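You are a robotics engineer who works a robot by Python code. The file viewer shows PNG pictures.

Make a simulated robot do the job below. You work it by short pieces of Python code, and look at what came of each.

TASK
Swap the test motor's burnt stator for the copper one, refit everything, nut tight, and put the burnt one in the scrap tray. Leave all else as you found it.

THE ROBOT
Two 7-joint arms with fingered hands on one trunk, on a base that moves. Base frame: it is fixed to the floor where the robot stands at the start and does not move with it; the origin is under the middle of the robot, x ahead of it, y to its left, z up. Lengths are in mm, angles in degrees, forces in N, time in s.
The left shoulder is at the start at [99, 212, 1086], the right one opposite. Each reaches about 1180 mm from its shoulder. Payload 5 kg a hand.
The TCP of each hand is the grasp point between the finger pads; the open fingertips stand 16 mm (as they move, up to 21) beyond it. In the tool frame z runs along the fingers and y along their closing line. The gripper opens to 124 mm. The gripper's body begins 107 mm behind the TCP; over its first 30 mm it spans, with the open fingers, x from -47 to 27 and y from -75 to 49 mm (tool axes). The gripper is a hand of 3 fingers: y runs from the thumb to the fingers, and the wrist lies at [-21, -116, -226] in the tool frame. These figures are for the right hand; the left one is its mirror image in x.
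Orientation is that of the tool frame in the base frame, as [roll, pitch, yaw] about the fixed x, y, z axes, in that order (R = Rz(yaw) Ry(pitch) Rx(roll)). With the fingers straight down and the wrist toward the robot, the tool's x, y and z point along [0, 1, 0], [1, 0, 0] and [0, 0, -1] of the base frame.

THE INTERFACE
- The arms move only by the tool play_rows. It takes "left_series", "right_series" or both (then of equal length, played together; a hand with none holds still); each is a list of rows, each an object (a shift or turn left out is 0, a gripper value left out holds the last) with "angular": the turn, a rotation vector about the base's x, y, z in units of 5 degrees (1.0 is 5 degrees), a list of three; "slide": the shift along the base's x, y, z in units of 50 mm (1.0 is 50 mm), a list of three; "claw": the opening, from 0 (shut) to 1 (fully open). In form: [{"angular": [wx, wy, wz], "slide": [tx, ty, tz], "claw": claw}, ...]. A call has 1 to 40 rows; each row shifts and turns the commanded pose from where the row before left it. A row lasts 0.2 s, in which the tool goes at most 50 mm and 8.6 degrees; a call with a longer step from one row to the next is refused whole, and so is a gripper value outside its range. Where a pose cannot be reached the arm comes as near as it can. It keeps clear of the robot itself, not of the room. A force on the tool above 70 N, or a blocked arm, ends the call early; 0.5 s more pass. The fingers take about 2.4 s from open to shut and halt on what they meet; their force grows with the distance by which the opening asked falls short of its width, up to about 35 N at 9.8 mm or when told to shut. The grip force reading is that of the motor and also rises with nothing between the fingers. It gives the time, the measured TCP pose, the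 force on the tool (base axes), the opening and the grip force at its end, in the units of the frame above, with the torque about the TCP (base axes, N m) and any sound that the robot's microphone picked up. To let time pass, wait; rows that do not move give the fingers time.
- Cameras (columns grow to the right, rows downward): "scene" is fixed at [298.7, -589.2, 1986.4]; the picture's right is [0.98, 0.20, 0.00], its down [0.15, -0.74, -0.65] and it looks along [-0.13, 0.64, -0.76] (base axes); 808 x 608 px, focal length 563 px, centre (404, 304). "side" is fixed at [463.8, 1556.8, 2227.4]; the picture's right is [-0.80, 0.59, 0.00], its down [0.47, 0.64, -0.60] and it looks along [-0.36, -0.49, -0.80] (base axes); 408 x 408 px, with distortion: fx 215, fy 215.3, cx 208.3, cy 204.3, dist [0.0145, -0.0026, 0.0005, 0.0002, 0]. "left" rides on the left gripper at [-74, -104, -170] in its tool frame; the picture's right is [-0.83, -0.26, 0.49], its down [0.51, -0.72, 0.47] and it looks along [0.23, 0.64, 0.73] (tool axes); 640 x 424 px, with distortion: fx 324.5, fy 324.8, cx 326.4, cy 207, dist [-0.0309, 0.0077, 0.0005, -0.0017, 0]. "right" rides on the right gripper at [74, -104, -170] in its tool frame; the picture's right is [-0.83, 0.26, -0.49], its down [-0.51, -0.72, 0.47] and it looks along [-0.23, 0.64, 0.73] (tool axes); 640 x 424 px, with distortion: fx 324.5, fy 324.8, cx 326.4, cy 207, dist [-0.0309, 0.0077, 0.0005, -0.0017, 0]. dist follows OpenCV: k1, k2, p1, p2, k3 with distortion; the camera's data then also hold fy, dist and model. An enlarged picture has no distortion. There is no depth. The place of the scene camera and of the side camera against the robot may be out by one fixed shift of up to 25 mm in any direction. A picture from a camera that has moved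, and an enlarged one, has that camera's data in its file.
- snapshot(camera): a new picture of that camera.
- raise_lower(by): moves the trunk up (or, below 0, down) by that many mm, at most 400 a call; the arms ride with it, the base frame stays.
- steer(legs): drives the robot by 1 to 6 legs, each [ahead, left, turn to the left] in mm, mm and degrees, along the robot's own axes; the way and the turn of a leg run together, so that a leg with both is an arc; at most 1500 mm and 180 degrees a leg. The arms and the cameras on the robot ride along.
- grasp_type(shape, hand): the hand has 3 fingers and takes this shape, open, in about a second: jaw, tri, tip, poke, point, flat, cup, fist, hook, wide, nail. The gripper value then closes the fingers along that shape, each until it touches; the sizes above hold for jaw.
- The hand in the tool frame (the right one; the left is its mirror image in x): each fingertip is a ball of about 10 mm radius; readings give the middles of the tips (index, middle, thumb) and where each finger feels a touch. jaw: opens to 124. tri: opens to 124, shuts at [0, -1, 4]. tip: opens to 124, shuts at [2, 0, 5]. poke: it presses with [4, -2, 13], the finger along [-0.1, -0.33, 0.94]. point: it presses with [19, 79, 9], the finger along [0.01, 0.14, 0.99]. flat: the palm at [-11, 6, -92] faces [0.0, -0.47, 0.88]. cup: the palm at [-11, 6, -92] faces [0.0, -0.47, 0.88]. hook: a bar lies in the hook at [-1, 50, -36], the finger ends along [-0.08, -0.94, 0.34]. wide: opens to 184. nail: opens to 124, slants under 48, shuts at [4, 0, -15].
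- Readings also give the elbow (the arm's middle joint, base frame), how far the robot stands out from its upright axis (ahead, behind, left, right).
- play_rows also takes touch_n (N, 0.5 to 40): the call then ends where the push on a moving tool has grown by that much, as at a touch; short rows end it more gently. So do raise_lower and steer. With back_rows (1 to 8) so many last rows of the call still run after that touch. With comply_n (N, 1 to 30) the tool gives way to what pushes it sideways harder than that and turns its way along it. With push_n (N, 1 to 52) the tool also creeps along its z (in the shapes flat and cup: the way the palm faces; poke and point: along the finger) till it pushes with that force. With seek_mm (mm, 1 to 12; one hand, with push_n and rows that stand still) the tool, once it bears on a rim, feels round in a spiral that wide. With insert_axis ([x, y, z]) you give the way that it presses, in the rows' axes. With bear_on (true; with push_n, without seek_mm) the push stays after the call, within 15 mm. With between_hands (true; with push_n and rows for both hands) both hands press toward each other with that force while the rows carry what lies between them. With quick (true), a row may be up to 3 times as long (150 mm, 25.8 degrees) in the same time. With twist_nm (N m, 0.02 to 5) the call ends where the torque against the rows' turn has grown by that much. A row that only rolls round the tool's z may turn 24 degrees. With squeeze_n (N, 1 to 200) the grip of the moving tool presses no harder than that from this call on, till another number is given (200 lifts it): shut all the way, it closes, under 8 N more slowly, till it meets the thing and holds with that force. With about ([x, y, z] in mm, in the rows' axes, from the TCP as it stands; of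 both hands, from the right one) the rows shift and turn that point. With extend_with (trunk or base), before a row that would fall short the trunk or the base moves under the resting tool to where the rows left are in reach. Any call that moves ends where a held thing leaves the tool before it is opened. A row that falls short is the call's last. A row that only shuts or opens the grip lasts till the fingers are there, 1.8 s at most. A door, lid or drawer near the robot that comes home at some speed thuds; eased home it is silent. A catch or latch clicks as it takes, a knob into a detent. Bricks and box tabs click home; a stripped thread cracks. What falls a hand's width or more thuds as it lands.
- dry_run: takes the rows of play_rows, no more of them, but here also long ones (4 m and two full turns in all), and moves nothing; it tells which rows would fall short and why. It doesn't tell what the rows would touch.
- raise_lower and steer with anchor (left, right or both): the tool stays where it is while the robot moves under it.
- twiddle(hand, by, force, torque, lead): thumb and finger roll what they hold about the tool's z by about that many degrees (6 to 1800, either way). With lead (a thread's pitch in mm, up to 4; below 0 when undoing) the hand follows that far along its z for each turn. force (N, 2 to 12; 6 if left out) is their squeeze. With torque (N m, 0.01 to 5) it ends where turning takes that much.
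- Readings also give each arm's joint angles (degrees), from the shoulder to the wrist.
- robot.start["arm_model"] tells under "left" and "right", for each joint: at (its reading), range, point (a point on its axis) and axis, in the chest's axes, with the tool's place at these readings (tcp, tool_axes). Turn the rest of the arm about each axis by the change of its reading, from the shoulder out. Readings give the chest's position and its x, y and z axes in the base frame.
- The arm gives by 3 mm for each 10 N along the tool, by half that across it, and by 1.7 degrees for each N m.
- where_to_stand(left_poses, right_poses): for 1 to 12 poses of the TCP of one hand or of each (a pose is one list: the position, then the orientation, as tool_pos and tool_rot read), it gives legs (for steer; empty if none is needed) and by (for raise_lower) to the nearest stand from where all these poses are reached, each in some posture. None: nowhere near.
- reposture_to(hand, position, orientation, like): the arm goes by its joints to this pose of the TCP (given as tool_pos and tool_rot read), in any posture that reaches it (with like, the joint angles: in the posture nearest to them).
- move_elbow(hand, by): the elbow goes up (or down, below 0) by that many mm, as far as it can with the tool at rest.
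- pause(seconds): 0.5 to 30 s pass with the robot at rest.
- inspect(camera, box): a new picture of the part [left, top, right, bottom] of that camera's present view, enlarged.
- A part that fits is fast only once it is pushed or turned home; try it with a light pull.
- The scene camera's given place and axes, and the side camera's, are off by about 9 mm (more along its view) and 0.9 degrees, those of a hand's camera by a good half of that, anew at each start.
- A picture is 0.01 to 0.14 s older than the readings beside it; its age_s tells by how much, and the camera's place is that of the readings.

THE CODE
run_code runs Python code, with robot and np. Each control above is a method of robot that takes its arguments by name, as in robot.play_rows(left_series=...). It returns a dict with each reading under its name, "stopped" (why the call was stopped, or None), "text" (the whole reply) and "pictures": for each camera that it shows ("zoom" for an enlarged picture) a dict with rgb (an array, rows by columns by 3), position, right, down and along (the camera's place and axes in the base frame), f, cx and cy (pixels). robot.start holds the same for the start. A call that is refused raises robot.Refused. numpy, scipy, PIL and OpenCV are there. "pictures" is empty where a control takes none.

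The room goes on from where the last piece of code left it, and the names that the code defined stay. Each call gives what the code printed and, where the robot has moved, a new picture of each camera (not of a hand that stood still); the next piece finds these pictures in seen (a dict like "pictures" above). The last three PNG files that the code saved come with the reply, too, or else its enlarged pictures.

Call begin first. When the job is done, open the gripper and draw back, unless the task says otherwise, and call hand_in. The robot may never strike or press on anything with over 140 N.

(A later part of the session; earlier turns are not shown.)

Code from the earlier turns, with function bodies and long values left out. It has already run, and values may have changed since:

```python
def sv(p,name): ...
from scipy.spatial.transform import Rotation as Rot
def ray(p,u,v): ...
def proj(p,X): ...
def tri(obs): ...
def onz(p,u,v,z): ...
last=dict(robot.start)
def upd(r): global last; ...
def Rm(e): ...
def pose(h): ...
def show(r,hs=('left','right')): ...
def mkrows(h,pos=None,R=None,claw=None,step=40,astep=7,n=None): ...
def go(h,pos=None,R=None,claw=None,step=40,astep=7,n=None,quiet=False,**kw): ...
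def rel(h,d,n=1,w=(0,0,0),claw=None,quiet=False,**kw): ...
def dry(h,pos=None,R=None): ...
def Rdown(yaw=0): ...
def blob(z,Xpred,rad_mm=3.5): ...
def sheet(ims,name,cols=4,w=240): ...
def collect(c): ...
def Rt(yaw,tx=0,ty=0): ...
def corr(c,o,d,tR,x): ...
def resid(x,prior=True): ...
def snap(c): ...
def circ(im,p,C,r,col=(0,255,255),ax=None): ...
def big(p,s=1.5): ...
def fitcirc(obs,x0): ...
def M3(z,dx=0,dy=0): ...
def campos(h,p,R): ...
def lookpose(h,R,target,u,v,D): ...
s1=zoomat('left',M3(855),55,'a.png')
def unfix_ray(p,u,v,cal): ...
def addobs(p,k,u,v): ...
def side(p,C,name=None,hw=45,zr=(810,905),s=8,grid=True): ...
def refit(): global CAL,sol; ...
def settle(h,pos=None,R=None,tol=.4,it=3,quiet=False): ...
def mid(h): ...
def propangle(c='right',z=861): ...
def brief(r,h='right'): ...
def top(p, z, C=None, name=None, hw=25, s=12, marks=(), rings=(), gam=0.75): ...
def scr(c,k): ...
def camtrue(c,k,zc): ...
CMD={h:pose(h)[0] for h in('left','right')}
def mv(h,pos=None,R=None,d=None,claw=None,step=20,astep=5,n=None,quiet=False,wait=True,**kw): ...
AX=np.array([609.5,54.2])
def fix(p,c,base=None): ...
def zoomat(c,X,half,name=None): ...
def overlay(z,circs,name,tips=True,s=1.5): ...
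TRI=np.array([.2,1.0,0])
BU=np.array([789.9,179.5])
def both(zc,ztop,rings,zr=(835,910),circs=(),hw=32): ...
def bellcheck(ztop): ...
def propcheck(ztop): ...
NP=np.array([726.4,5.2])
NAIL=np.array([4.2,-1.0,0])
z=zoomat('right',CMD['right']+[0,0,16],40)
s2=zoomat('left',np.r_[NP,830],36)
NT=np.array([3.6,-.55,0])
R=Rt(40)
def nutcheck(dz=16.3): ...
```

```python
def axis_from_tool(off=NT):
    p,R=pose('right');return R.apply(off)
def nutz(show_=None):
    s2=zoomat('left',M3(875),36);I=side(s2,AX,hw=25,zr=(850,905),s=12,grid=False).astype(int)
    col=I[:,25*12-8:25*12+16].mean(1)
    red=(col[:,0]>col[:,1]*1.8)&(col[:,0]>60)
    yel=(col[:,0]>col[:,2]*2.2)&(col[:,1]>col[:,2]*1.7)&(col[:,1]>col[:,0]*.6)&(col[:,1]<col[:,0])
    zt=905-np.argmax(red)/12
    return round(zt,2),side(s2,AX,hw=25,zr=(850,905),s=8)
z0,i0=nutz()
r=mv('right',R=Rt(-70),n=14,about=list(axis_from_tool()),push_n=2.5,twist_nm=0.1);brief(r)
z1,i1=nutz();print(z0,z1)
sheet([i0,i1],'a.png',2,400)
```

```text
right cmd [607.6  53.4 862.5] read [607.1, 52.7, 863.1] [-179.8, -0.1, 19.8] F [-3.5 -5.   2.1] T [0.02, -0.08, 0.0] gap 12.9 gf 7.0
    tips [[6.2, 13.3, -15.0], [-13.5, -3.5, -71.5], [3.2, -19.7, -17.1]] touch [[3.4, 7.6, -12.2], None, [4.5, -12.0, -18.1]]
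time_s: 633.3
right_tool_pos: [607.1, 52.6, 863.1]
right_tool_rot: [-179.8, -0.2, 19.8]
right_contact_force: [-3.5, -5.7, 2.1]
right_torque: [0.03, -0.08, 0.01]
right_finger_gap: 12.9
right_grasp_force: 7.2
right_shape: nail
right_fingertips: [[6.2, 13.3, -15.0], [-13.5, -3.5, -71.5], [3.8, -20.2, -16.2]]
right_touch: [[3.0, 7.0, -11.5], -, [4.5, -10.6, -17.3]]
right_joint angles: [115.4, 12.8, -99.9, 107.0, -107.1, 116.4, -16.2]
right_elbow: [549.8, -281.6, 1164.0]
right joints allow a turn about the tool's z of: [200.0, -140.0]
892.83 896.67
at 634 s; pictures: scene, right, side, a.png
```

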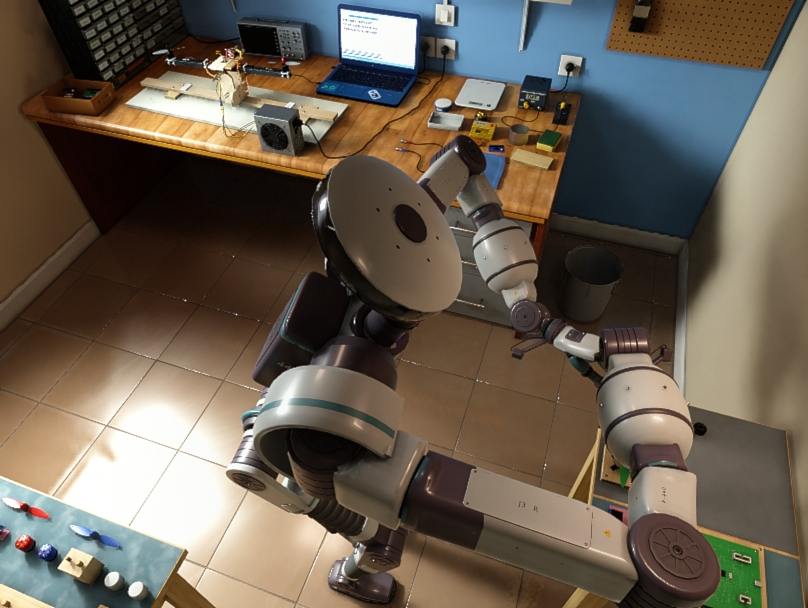

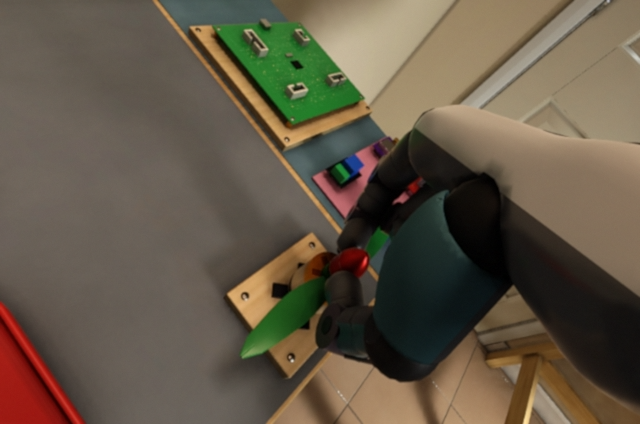

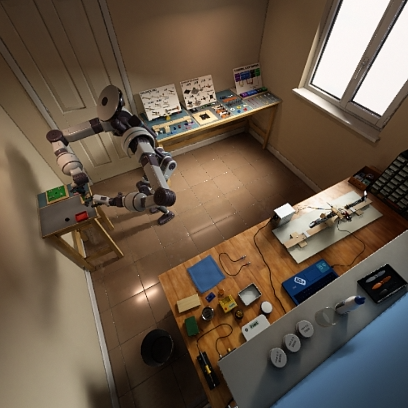

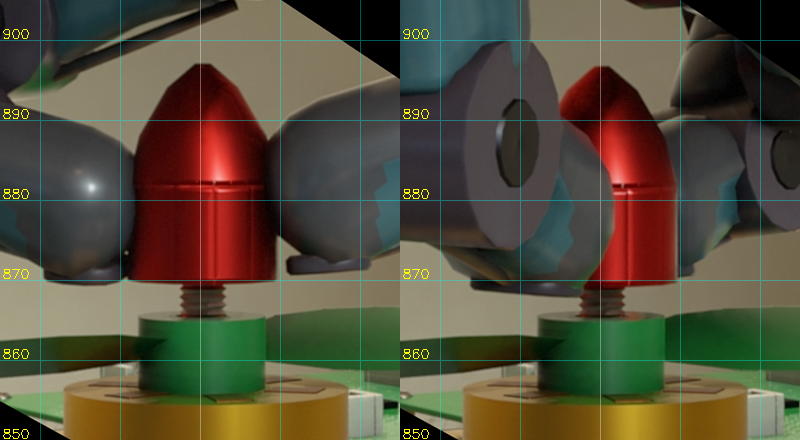

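```python
mv('right',n=3,claw=0.24)
mv('right',d=[0,0,62],step=10)
mv('right',M3(930),Rt(35),astep=7)
r=upd(robot.grasp_type(shape='tip',hand='right'))
mv('right',n=4,claw=0.26)
AXN=np.array([610.2,54.3]);TP=np.array([1.3,-2.0,0])
def tcp_for(yaw,z): return np.r_[AXN,z]-Rt(yaw).apply(TP)
mv('right',tcp_for(35,900),Rt(35),step=10)
mv('right',tcp_for(35,882.5),step=5,touch_n=3)
def nuttop():
    s2=zoomat('left',M3(875),36);I=side(s2,AX,hw=25,zr=(850,905),s=12,grid=False).astype(float)
    col=I[:,25*12-4:25*12+12].mean(1)
    red=(col[:,0]>col[:,1]*1.55)&(col[:,0]>col[:,2]*1.55)
    return round(905-np.argmax(red)/12,2),side(s2,AX,hw=25,zr=(850,905),s=8)
def stroke(z,sq=10,tw=0.08,y0=35,y1=-55,n=12,back=True):
    mv('right',n=7,claw=0.0,squeeze_n=sq,quiet=True)
    F0=np.array(last['right_mean force']);T0=last['right_torque'][2]
    r=mv('right',R=Rt(y1),d=[0,0,-.25],n=n,about=list(pose('right')[1].apply(TP)),twist_nm=tw,quiet=True)
    print('grip F',F0.round(1),'Tz0',T0,'| end yaw',round(last['right_tool_rot'][2]-90,1),'F',last['right_mean force'],'T',last['right_torque'],'touch',last.get('right_touch'),'STOP' if r['stopped'] else '',r['stopped'] or '')
    if r['stopped'] or not back: return r
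    mv('right',n=2,claw=0.26,quiet=True)
    mv('right',tcp_for(y0,z),Rt(y0),astep=7.5,quiet=True)
    return r
ims=[]
zt,I=nuttop();print(zt);ims.append(I)
for i in range(3):
    r=stroke(882.5-.25*(i+1));zt,I=nuttop();print(zt,propangle());ims.append(I)
    if r['stopped']: break
sheet(ims,'a.png',2,400)
```

```text
right cmd [607.2  52.8 862.9] read [606.8, 52.2, 863.3] [-179.8, -0.1, 19.8] F [ 0.1 -0.6 -0. ] T [-0.01, 0.0, -0.01] gap 30.1 gf 0.2
right cmd [607.2  53.5 924.9] read [607.2, 54.1, 924.9] [-179.8, -0.1, 19.8] F [-0.1 -0.3  0.2] T [0.05, 0.02, -0.01] gap 30.1 gf 0.0
right cmd [609.6  54.2 930.2] read [609.7, 54.3, 930.4] [179.7, 0.5, 124.7] F [ 0.2 -0.2 -0.2] T [0.02, -0.01, -0.01] gap 30.1 gf 0.1
right cmd [609.7  54.2 930.2] read [609.8, 54.2, 930.3] [179.7, 0.5, 124.7] F [0.5 0.2 0.3] T [0.01, 0.01, -0.01] gap 32.0 gf 0.1
right cmd [612.4  54.4 899.9] read [612.0, 54.5, 899.6] [-179.9, -0.2, 125.3] F [-0.   0.2 -0. ] T [0.0, -0.01, -0.02] gap 32.0 gf 0.1
right cmd [612.4  54.4 882.4] read [611.6, 54.6, 882.2] [-179.9, -0.2, 125.3] F [ 0.3  0.3 -0.1] T [0.01, 0.02, 0.0] gap 32.0 gf 0.2
896.58
grip F [ 0.2 -0.8  0.1] Tz0 -0.02 | end yaw -55.4 F [-2.87, -0.29, -2.19] T [-0.01, 0.01, 0.03] touch [[2.8, 6.6, 2.6], None, [1.1, -11.4, 2.1]]  
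896.42 (np.float64(81.53026615664479), 654)
grip F [ 0.5 -0.5  0.5] Tz0 -0.02 | end yaw -54.8 F [-5.61, -3.8, -0.26] T [0.0, -0.01, 0.05] touch [[2.6, 5.2, 4.0], None, [1.2, -12.3, 1.9]]  
896.33 (np.float64(81.79842586435923), 680)
grip F [ 1.  -0.1 -0.1] Tz0 0.01 | end yaw -55.0 F [1.94, -5.23, -0.05] T [-0.06, -0.06, 0.05] touch [[2.2, 6.5, 6.0], None, [-0.3, -12.2, 3.0]]  
896.08 (np.float64(81.69593425795887), 633)
at 691 s; pictures: scene, right, side, a.png
```

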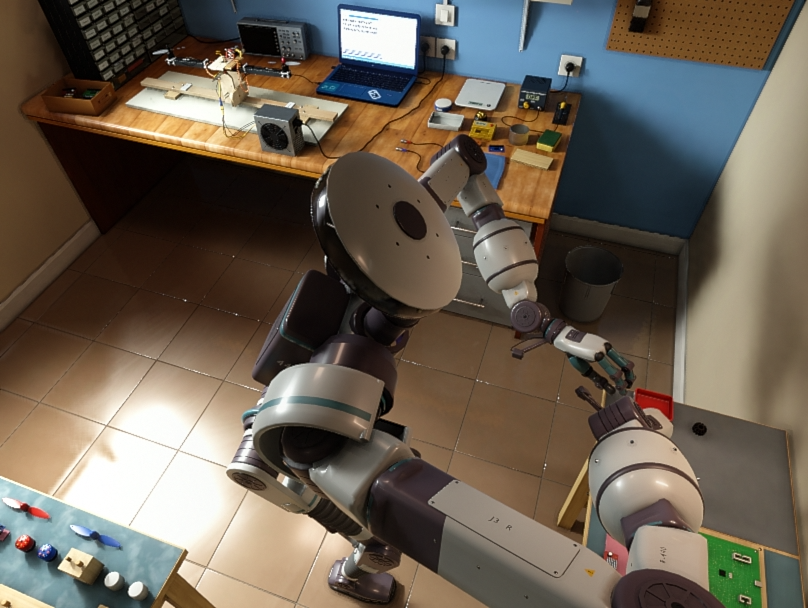

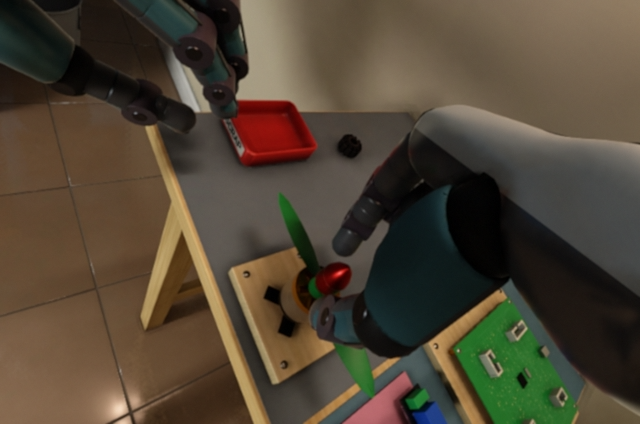

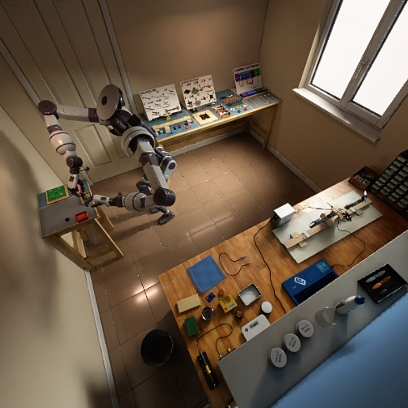

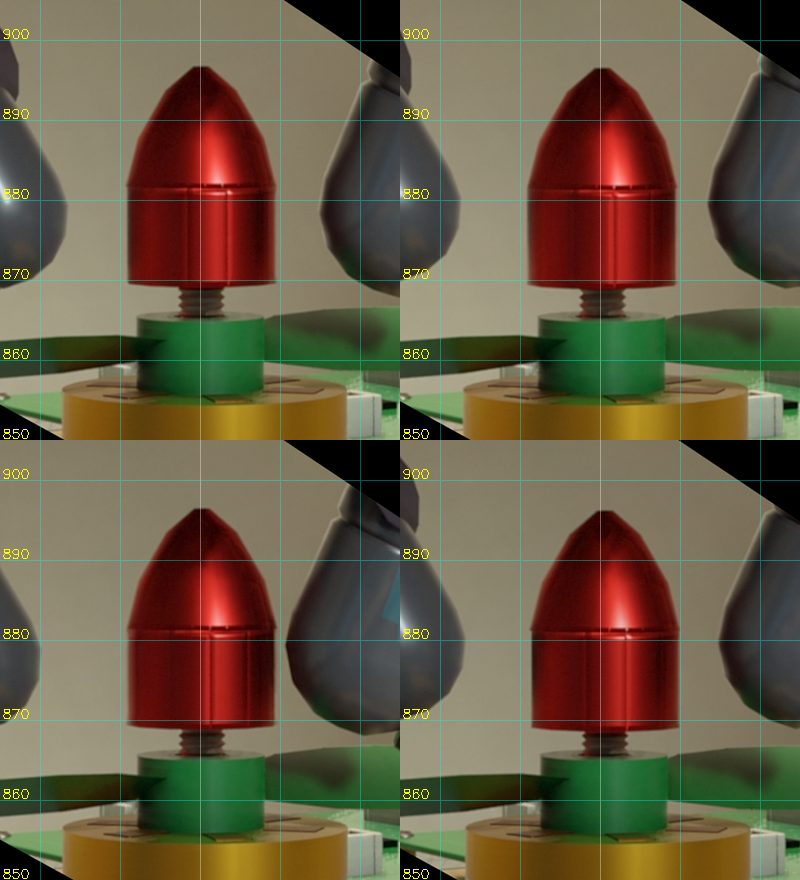

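```python
def recentre(z,yaw=35):
    t=tcp_for(yaw,z)
    if np.linalg.norm(CMD['right']-t)>0.8: mv('right',t,n=2,quiet=True)
ims=[]
for i in range(8):
    zg=zt-15.3
    recentre(zg)
    r=stroke(zg-.25,tw=0.1);zt,I=nuttop();print('   ',zt,round(propangle()[0],1));ims.append(I)
    if r['stopped']: break
sheet(ims[-2:],'a.png',2,400)
```

```text
grip F [-0.9 -1.   0.3] Tz0 -0.01 | end yaw -55.3 F [-3.53, -0.71, -0.17] T [-0.04, 0.0, 0.03] touch [[1.7, 5.8, 5.2], None, [0.4, -11.4, 2.7]]  
    895.75 82.1
grip F [-0.3 -1.  -0.2] Tz0 0.01 | end yaw -54.8 F [-1.47, 0.02, 0.14] T [-0.02, -0.02, 0.01] touch [[1.4, 7.5, 4.8], None, [1.3, -10.9, 2.3]]  
    895.5 81.6
grip F [-0.5 -0.8 -0. ] Tz0 0.01 | end yaw -54.3 F [-2.25, -0.69, 0.18] T [0.01, 0.0, 0.02] touch [[2.4, 7.6, 5.2], None, [0.6, -11.4, 2.9]]  
    895.5 80.9
grip F [-0.4 -0.3 -0.2] Tz0 -0.01 | end yaw -55.2 F [-3.32, 0.74, 0.52] T [-0.02, -0.01, 0.02] touch [[2.2, 7.4, 3.4], None, [1.9, -11.8, 2.5]]  
    895.25 80.1
grip F [ 0.9  0.3 -0.1] Tz0 0.01 | end yaw -55.1 F [1.57, -2.73, 0.62] T [-0.06, -0.07, 0.01] touch [[1.7, 7.3, 5.0], None, [0.9, -10.9, 1.2]]  
    895.08 80.5
grip F [-0.3  0.1 -0.1] Tz0 -0.01 | end yaw -55.0 F [0.45, -2.31, -0.39] T [-0.07, -0.04, 0.0] touch [[0.4, 6.2, 5.0], None, [1.1, -11.7, 1.9]]  
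    894.75 80.1
grip F [-0.7  0.5 -0. ] Tz0 0.0 | end yaw -55.1 F [-0.44, -1.86, 0.22] T [-0.01, -0.02, 0.05] touch [[0.8, 5.1, 4.7], None, [0.9, -12.5, 1.8]]  
    894.58 80.5
grip F [ 0.1  0.4 -0.3] Tz0 0.02 | end yaw -54.8 F [0.64, -1.13, 0.1] T [-0.05, -0.05, 0.06] touch [[1.4, 6.1, 6.3], None, [0.9, -12.8, 1.5]]  
    894.33 80.4
at 794 s; pictures: scene, right, side, a.png
```

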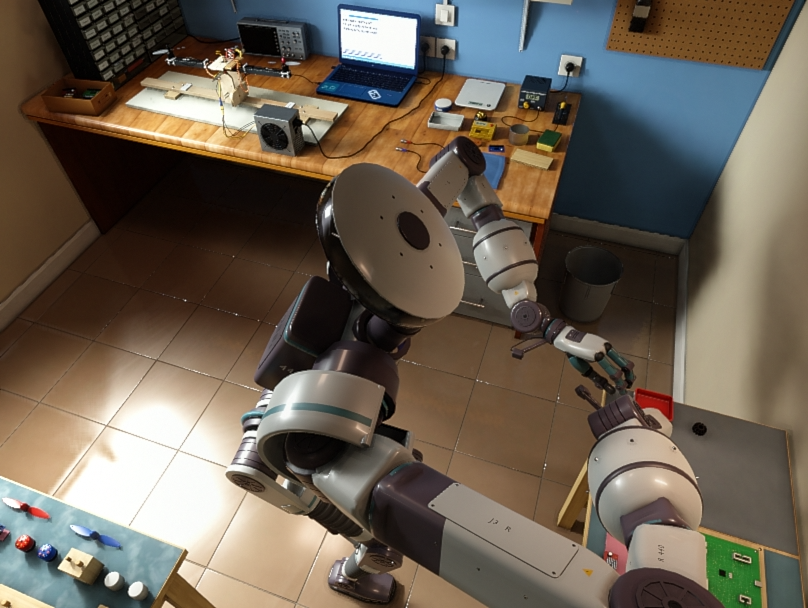

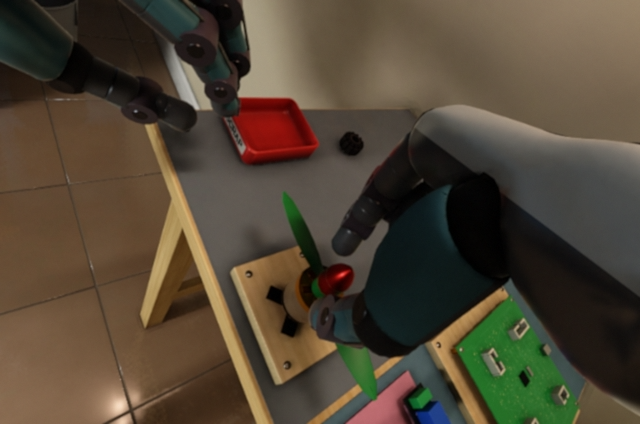

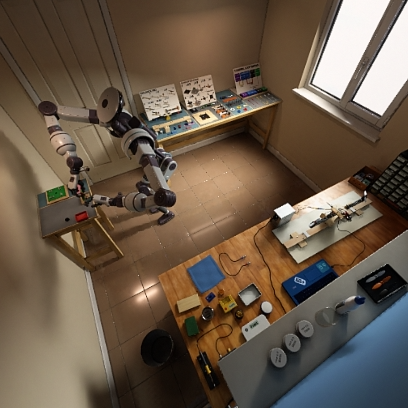

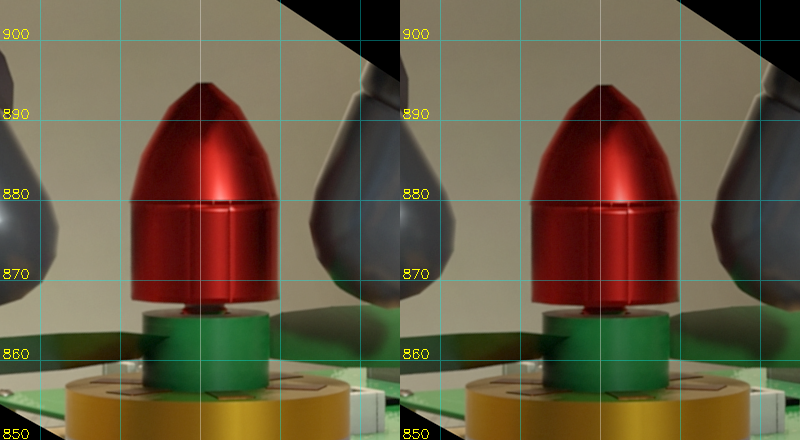

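```python
ims=[]
for i in range(9):
    zg=zt-14.8
    recentre(zg,30 if i else 35)
    r=stroke(zg-.25,tw=0.09,y0=30,y1=-52,n=14);zt,I=nuttop();print('   ',zt,round(propangle()[0],1));ims.append(I)
    if r['stopped'] or last['right_torque'][2]>.1: break
sheet(ims[-2:],'a.png',2,400)
```

```text
grip F [-1.1 -1.2 -0.2] Tz0 -0.01 | end yaw -52.0 F [-3.3, -0.7, -0.59] T [-0.04, -0.02, 0.04] touch [[1.3, 7.1, 3.8], None, [1.0, -11.5, 2.7]]  
    894.0 80.3
grip F [-0.5 -0.4  0.2] Tz0 0.02 | end yaw -51.9 F [-3.93, -1.07, 1.18] T [-0.02, 0.02, 0.04] touch [[3.0, 7.0, 4.2], None, [2.1, -11.9, 3.5]]  
    893.75 80.4
grip F [-1.  -2.  -0.1] Tz0 0.0 | end yaw -51.8 F [-3.66, 0.05, -0.29] T [-0.02, -0.01, 0.0] touch [[2.9, 7.0, 3.4], None, [0.3, -10.8, 2.4]]  
    893.67 80.7
grip F [ 0.1  0.1 -0.2] Tz0 -0.01 | end yaw -51.9 F [-2.77, -0.27, -2.37] T [-0.05, -0.04, 0.03] touch [[1.1, 6.1, 4.6], None, [-1.1, -12.5, 2.0]]  
    893.17 80.3
grip F [1.4 0.3 0.2] Tz0 -0.01 | end yaw -51.5 F [0.24, -1.11, 0.55] T [0.01, -0.08, 0.13] touch [[2.9, 4.7, 4.9], None, [0.4, -11.8, 2.2]] STOP stopped in row 14 (right hand): the torque grew by the amount asked; the commanded pose is now the measured one
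    905.0 80.5
at 855 s; pictures: scene, right, side, a.png
```

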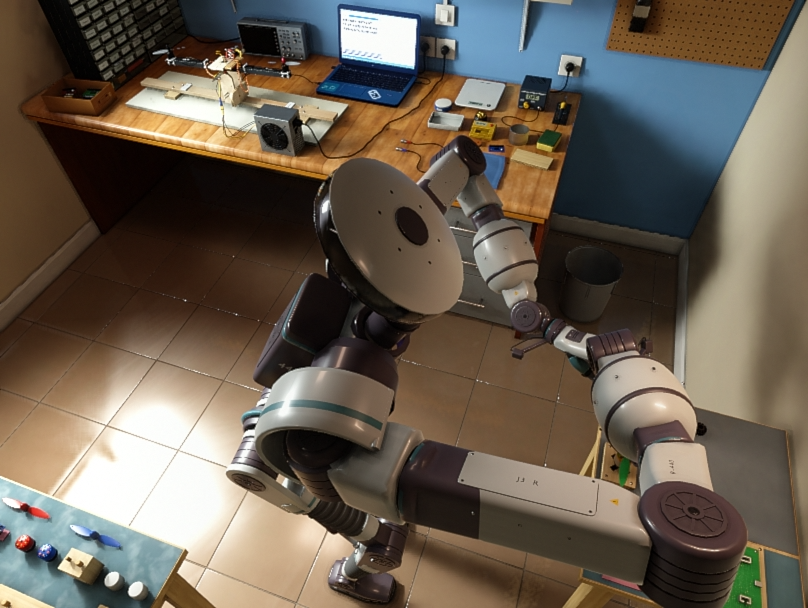

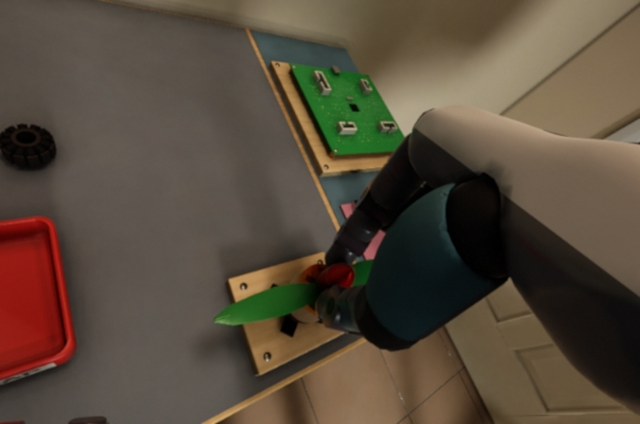

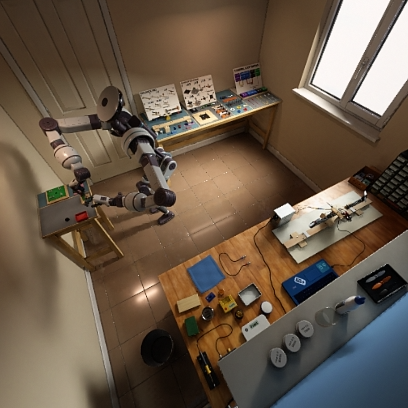

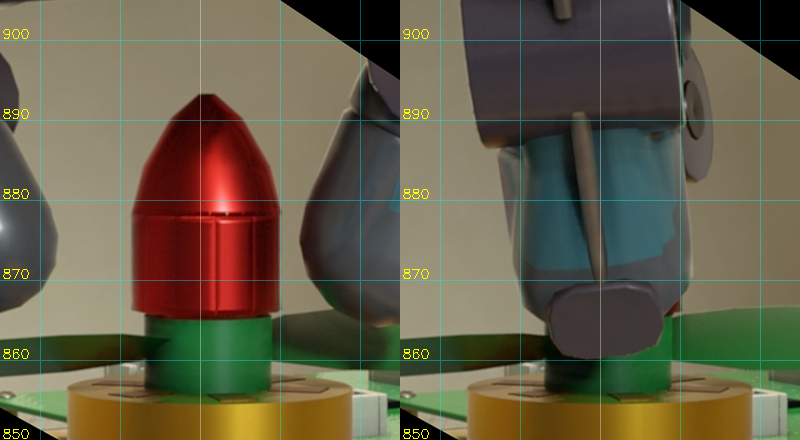

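```python
def Tz(n=5):
    v=[];
    for i in range(n):
        r=upd(robot.pause(seconds=.5));F=np.array(r['right_contact_force']);T=np.array(r['right_torque'])
        v.append(T[2]-np.cross(pose('right')[1].apply(TP)/1000,F)[2])
    return round(float(np.mean(v)),3)
print('held torque',Tz())
mv('right',n=2,claw=0.26,quiet=True)
mv('right',tcp_for(32,878.3),Rt(32),astep=7.5,quiet=True);recentre(878.3,32)
zt,I=nuttop();ims=[I];print(zt,'zero',Tz())
mv('right',n=8,claw=0.0,squeeze_n=30);print(Tz())
for i in range(8):
    y=last['right_tool_rot'][2]-90
    r=mv('right',R=Rot.from_euler('z',-4,degrees=True)*pose('right')[1],n=3,about=list(pose('right')[1].apply(TP)),quiet=True)
    t=Tz(4);print(round(last['right_tool_rot'][2]-90,1),t,last['right_mean force'],last.get('right_touch'),[l for l in r['text'].split('\n') if not l.startswith(('left_','right','trunk','robot x','stands','chest','time'))])
    ims.append(nuttop()[1])
    if t>0.21: break
sheet(ims,'a.png',3,350)
```

```text
held torque 0.114
893.08 zero 0.002
right cmd [612.3  54.6 878.3] read [612.1, 55.5, 878.0] [179.6, 0.0, 122.3] F [-0.6 -0.2  0.2] T [-0.01, 0.02, 0.07] gap 12.1 gf 29.7
    tips [[3.3, 12.5, 5.3], [-12.9, -3.0, -71.5], [-1.0, -17.7, 2.7]] touch [[0.2, 7.4, 3.7], None, [0.4, -10.6, 2.9]]
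0.121
28.3 0.141 [-0.18, 1.45, 0.42] [[1.4, 7.9, 3.9], None, [1.7, -10.8, 2.4]] []
24.8 0.17 [0.08, 0.85, 0.04] [[0.0, 7.9, 4.5], None, [2.0, -11.3, 3.1]] []
20.3 0.179 [-2.65, 1.79, -0.16] [[1.7, 8.4, 4.0], None, [2.5, -11.3, 3.3]] []
16.3 0.228 [-1.31, 3.59, -0.12] [[1.0, 8.3, 4.4], None, [0.9, -10.8, 3.2]] []
at 886 s; pictures: scene, right, side, a.png
```

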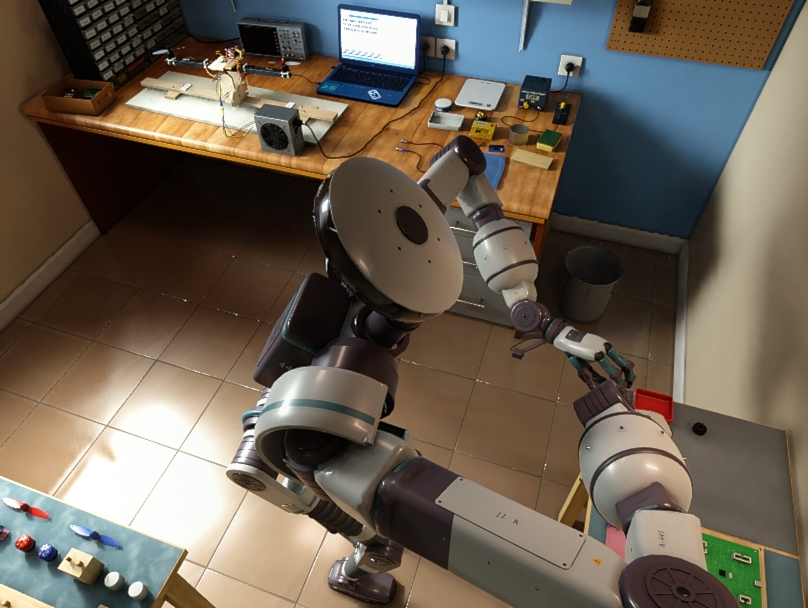

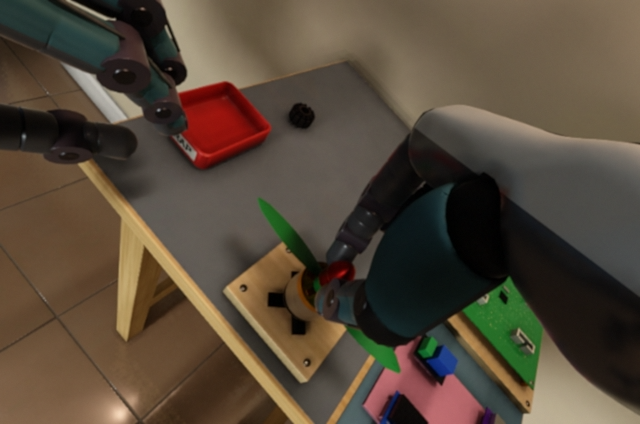

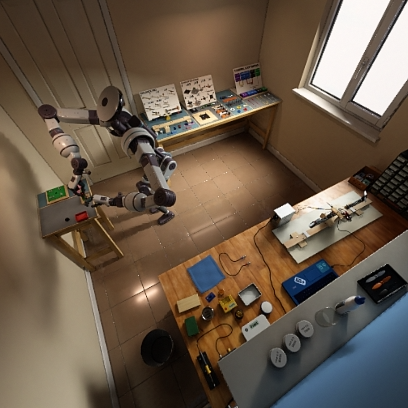

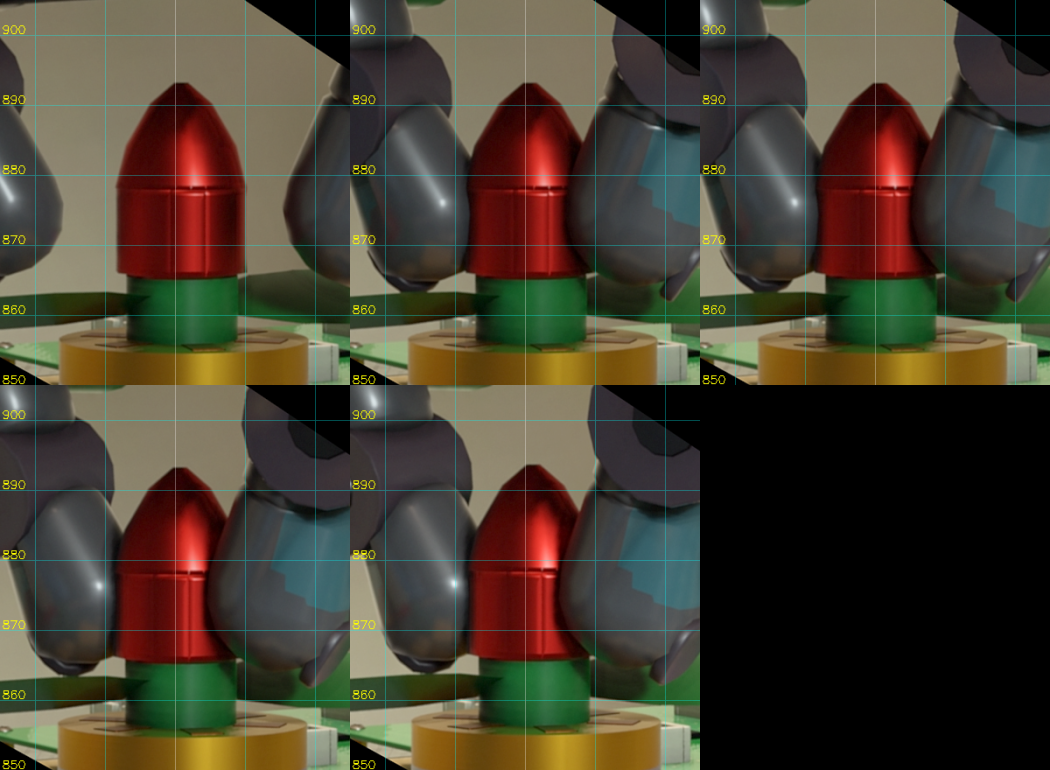

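```python
ims=[]
for i in range(3):
    r=mv('right',R=Rot.from_euler('z',-3,degrees=True)*pose('right')[1],n=3,about=list(pose('right')[1].apply(TP)),quiet=True)
    t=Tz(4);print(round(last['right_tool_rot'][2]-90,1),t,last['right_mean force'],last.get('right_touch'),[l for l in r['text'].split('\n') if not l.startswith(('left_','right','trunk','robot x','stands','chest','time'))])
    if t>0.25: break
mv('right',n=3,claw=0.27)
mv('right',d=[0,0,55],step=10)
s2=zoomat('left',M3(855),55)
sheet([side(s1,AX,hw=28,zr=(815,900),s=8.5),side(s2,AX,hw=28,zr=(815,900),s=8.5)],'a.png',2,476);print(propangle())
```

```text
13.7 0.253 [-4.0, 2.26, -0.64] [[1.4, 7.9, 5.3], None, [1.4, -10.5, 2.3]] []
right cmd [609.8  54.  878.6] read [609.4, 54.3, 878.7] [179.5, -0.4, 104.0] F [0. 0. 0.] T [0.0, -0.03, 0.02] gap 35.9 gf 0.1
right cmd [610.3  53.5 933.3] read [611.3, 52.4, 932.5] [179.7, -0.4, 103.2] F [-0.1  0.3 -0. ] T [-0.03, 0.0, 0.0] gap 35.8 gf 0.0
(np.float64(80.18032134053513), 492)
at 895 s; pictures: scene, right, side, a.png
```

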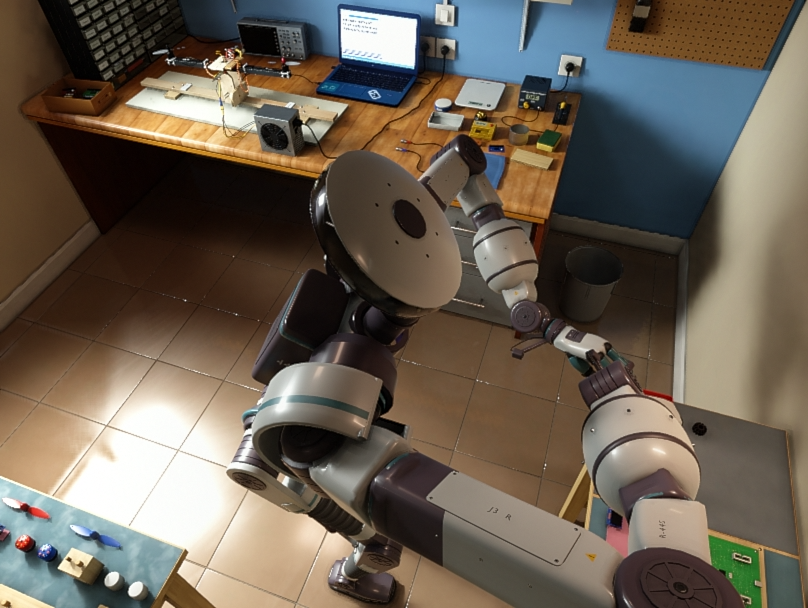

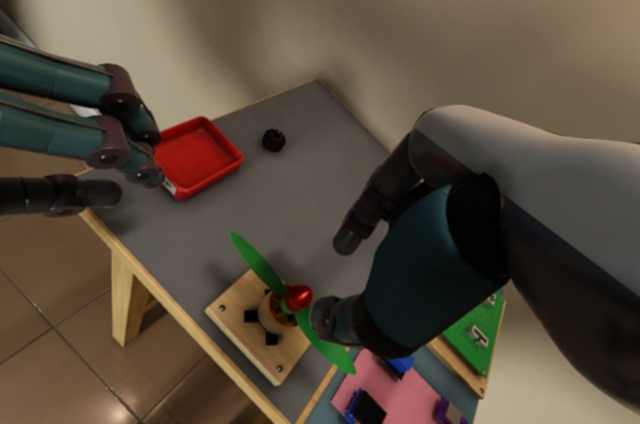

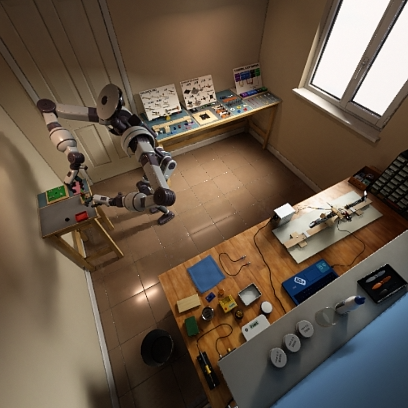

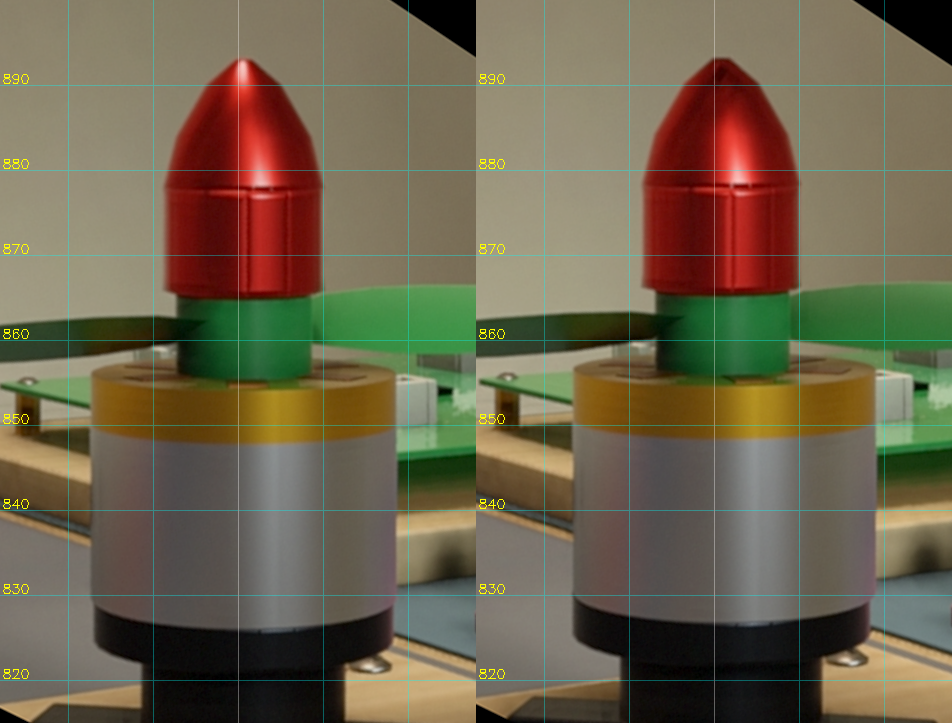

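```python
mv('right',tcp_for(22,905),Rt(22),step=10)
mv('right',tcp_for(22,878.3),step=5,touch_n=3);recentre(878.3,22)
def flats():
    s2=zoomat('left',M3(875),36);I=side(s2,AX,hw=13,zr=(862,896),s=13,grid=False)
    prof=I[int((896-875)*13):int((896-867)*13),:,0].astype(float).mean(0)
    return I,prof
I0,p0=flats();ims=[I0];profs=[p0]
mv('right',n=8,claw=0.0,squeeze_n=30,quiet=True);print('grip',Tz(4))
I,p=flats();ims.append(I);profs.append(p)
for i in range(10):
    r=mv('right',R=Rot.from_euler('z',2.5,degrees=True)*pose('right')[1],n=2,about=list(pose('right')[1].apply(TP)),quiet=True)
    t=Tz(4);print(round(last['right_tool_rot'][2]-90,1),t,last['right_mean force'])
    I,p=flats();ims.append(I);profs.append(p)
    if t<-0.155: break
sheet(ims,'a.png',4,260)
```

```text
right cmd [612.7  53.8 904.4] read [613.0, 53.5, 902.8] [-179.9, 0.4, 111.8] F [ 0.2 -0.1 -0.5] T [0.0, 0.01, -0.02] gap 35.8 gf 0.1
right cmd [612.4  53.8 878.4] read [612.0, 53.4, 878.6] [-179.9, 0.4, 111.8] F [0.2 0.5 0. ] T [0.01, 0.03, 0.04] gap 35.8 gf 0.1
grip 0.069
24.5 0.074 [-2.99, 0.54, 0.19]
27.2 0.041 [-3.71, -1.82, -0.33]
29.1 0.007 [-3.61, -1.38, -0.26]
31.8 -0.074 [-5.1, -1.58, 0.1]
34.2 -0.127 [-5.78, -4.6, 0.08]
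36.4 -0.167 [-5.88, -2.4, -0.39]
at 924 s; pictures: scene, right, side, a.png
```

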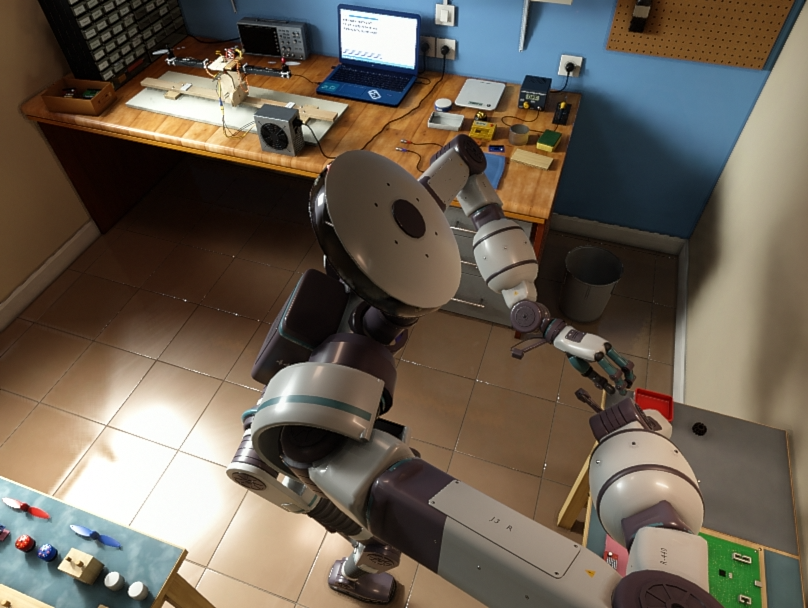

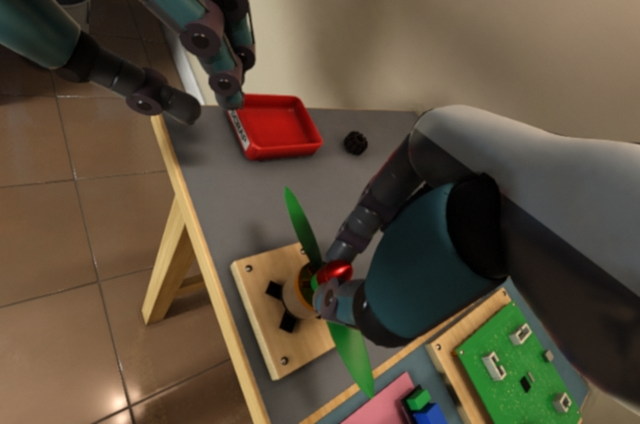

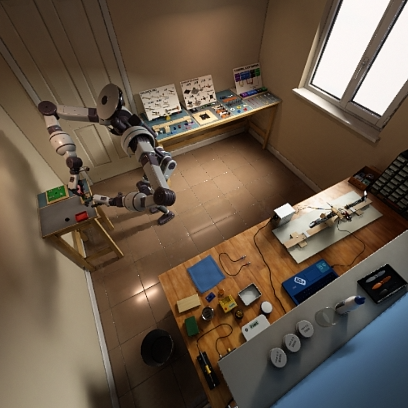

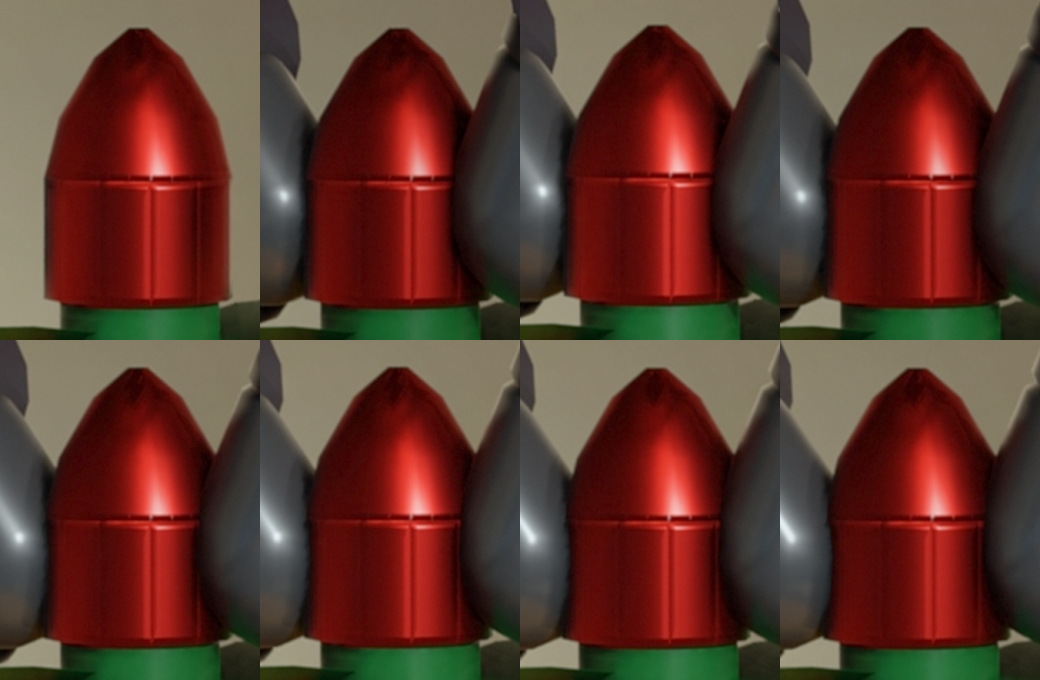

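```python
for i in range(14):
    st=-4 if i<4 else -2.5
    r=mv('right',R=Rot.from_euler('z',st,degrees=True)*pose('right')[1],n=2,about=list(pose('right')[1].apply(TP)),quiet=True)
    t=Tz(4);print(round(last['right_tool_rot'][2]-90,1),t,last['right_mean force'],[l for l in r['text'].split('\n') if not l.startswith(('left_','right','trunk','robot x','stands','chest','time'))])
    if t>0.24: break
mv('right',n=3,claw=0.27)
I1,_=flats()
mv('right',d=[0,0,60],step=10)
sheet([I0,I1],'a.png',2,338);print(propangle())
```

```text
32.8 -0.101 [-5.84, -1.33, -0.07] []
28.8 -0.106 [-6.31, -2.28, 0.39] []
24.9 0.031 [-6.1, -3.36, -0.2] []
21.3 0.182 [-4.27, -0.92, 0.34] []
18.9 0.273 [-5.83, -1.61, 0.18] []
right cmd [612.2  53.2 877.8] read [612.4, 52.9, 877.6] [179.6, 0.5, 109.4] F [ 0.6 -0.1  0.1] T [0.02, -0.01, 0.0] gap 34.1 gf 0.1
right cmd [612.5  53.5 938.2] read [613.1, 54.2, 938.9] [180.0, 0.2, 108.3] F [ 0.1 -0.2 -0.2] T [-0.03, 0.01, 0.0] gap 34.1 gf 0.0
(np.float64(80.36623758571206), 519)
at 946 s; pictures: scene, right, side, a.png
```

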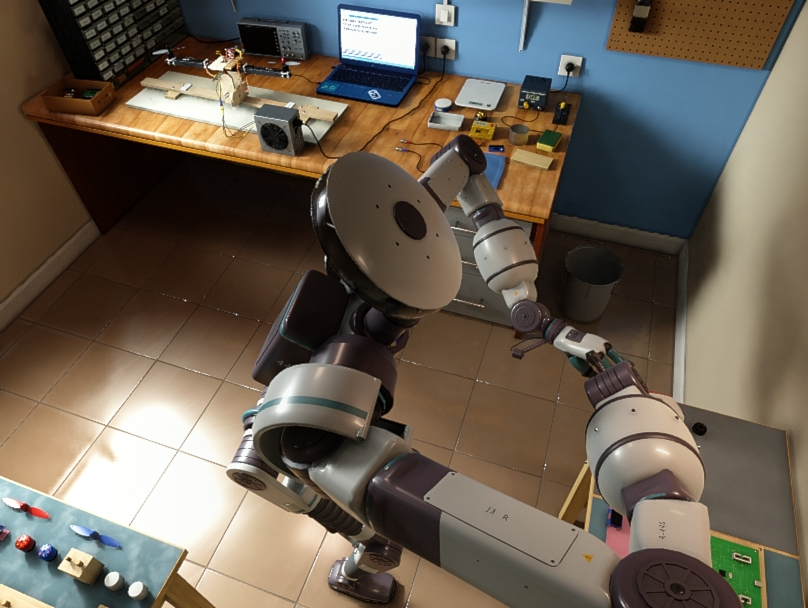

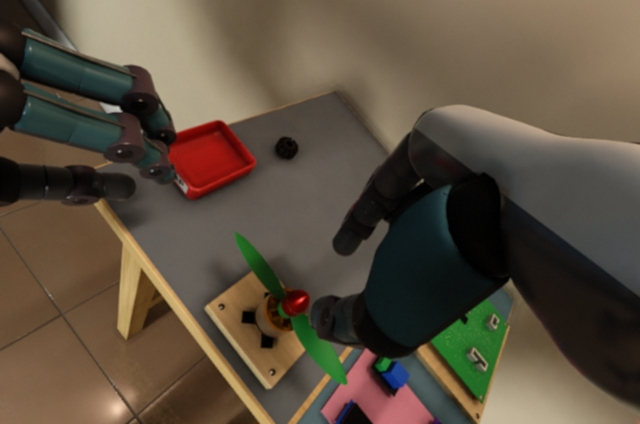

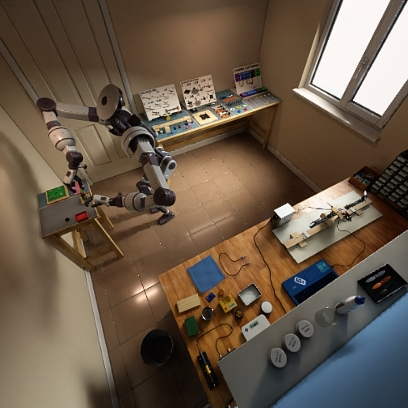

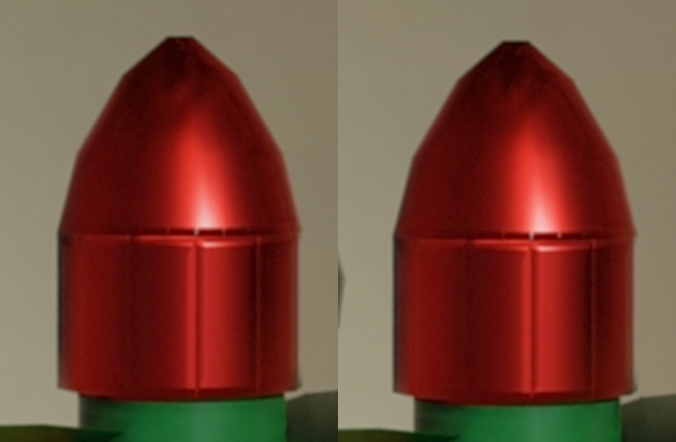

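```python
print(dry('left',[560,400,960],Rt(-30,-35)).split('\n')[0])
mv('left',[560,400,960],Rt(-30,-35),step=25)
mv('right',[740,130,938],Rt(5),step=20)
r=upd(robot.grasp_type(shape='tri',hand='right'))
mv('right',[770,190,900],Rt(0),step=15,claw=0.37)
z=zoomat('right',[692,220,815],110);top(z,820,[692,220],'a.png',hw=60,s=6)
R=Rt(0)
mv('right',np.r_[BU,860]-R.apply(TRI),step=10,claw=0.37)
z=zoomat('right',np.r_[BU,815],40);top(z,818,BU,'b.png',rings=[5.1,7.4],hw=22,s=10,gam=.5);
```

```text
every row is in reach
left cmd [560.  399.5 960.6] read [560.1, 399.0, 961.1] [144.9, 0.0, 60.0] F [-0.2  0.6  0.2] T [0.0, 0.02, -0.02] gap 18.0 gf 0.1
right cmd [740.8 129.6 938.1] read [741.7, 129.2, 938.2] [-179.7, 0.4, 95.3] F [-0.2 -0.2  0.2] T [0.02, 0.0, -0.01] gap 34.1 gf 0.0
right cmd [770.2 190.8 899.4] read [770.5, 191.5, 898.8] [179.7, -0.3, 90.0] F [ 0.2 -0.2  0.2] T [-0.02, 0.0, 0.01] gap 45.2 gf 0.0
top: centre [692. 220.] z 820 (up=+x,left=+y) 6 px/mm
right cmd [789.  179.2 860.6] read [789.3, 179.0, 861.8] [179.7, -0.3, 90.0] F [ 0.2 -0.1 -0.2] T [-0.01, 0.01, 0.01] gap 45.9 gf 0.1
top: centre [789.9 179.5] z 818 (up=+x,left=+y) 10 px/mm
at 960 s; pictures: scene, right, left, side, a.png, b.png
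```

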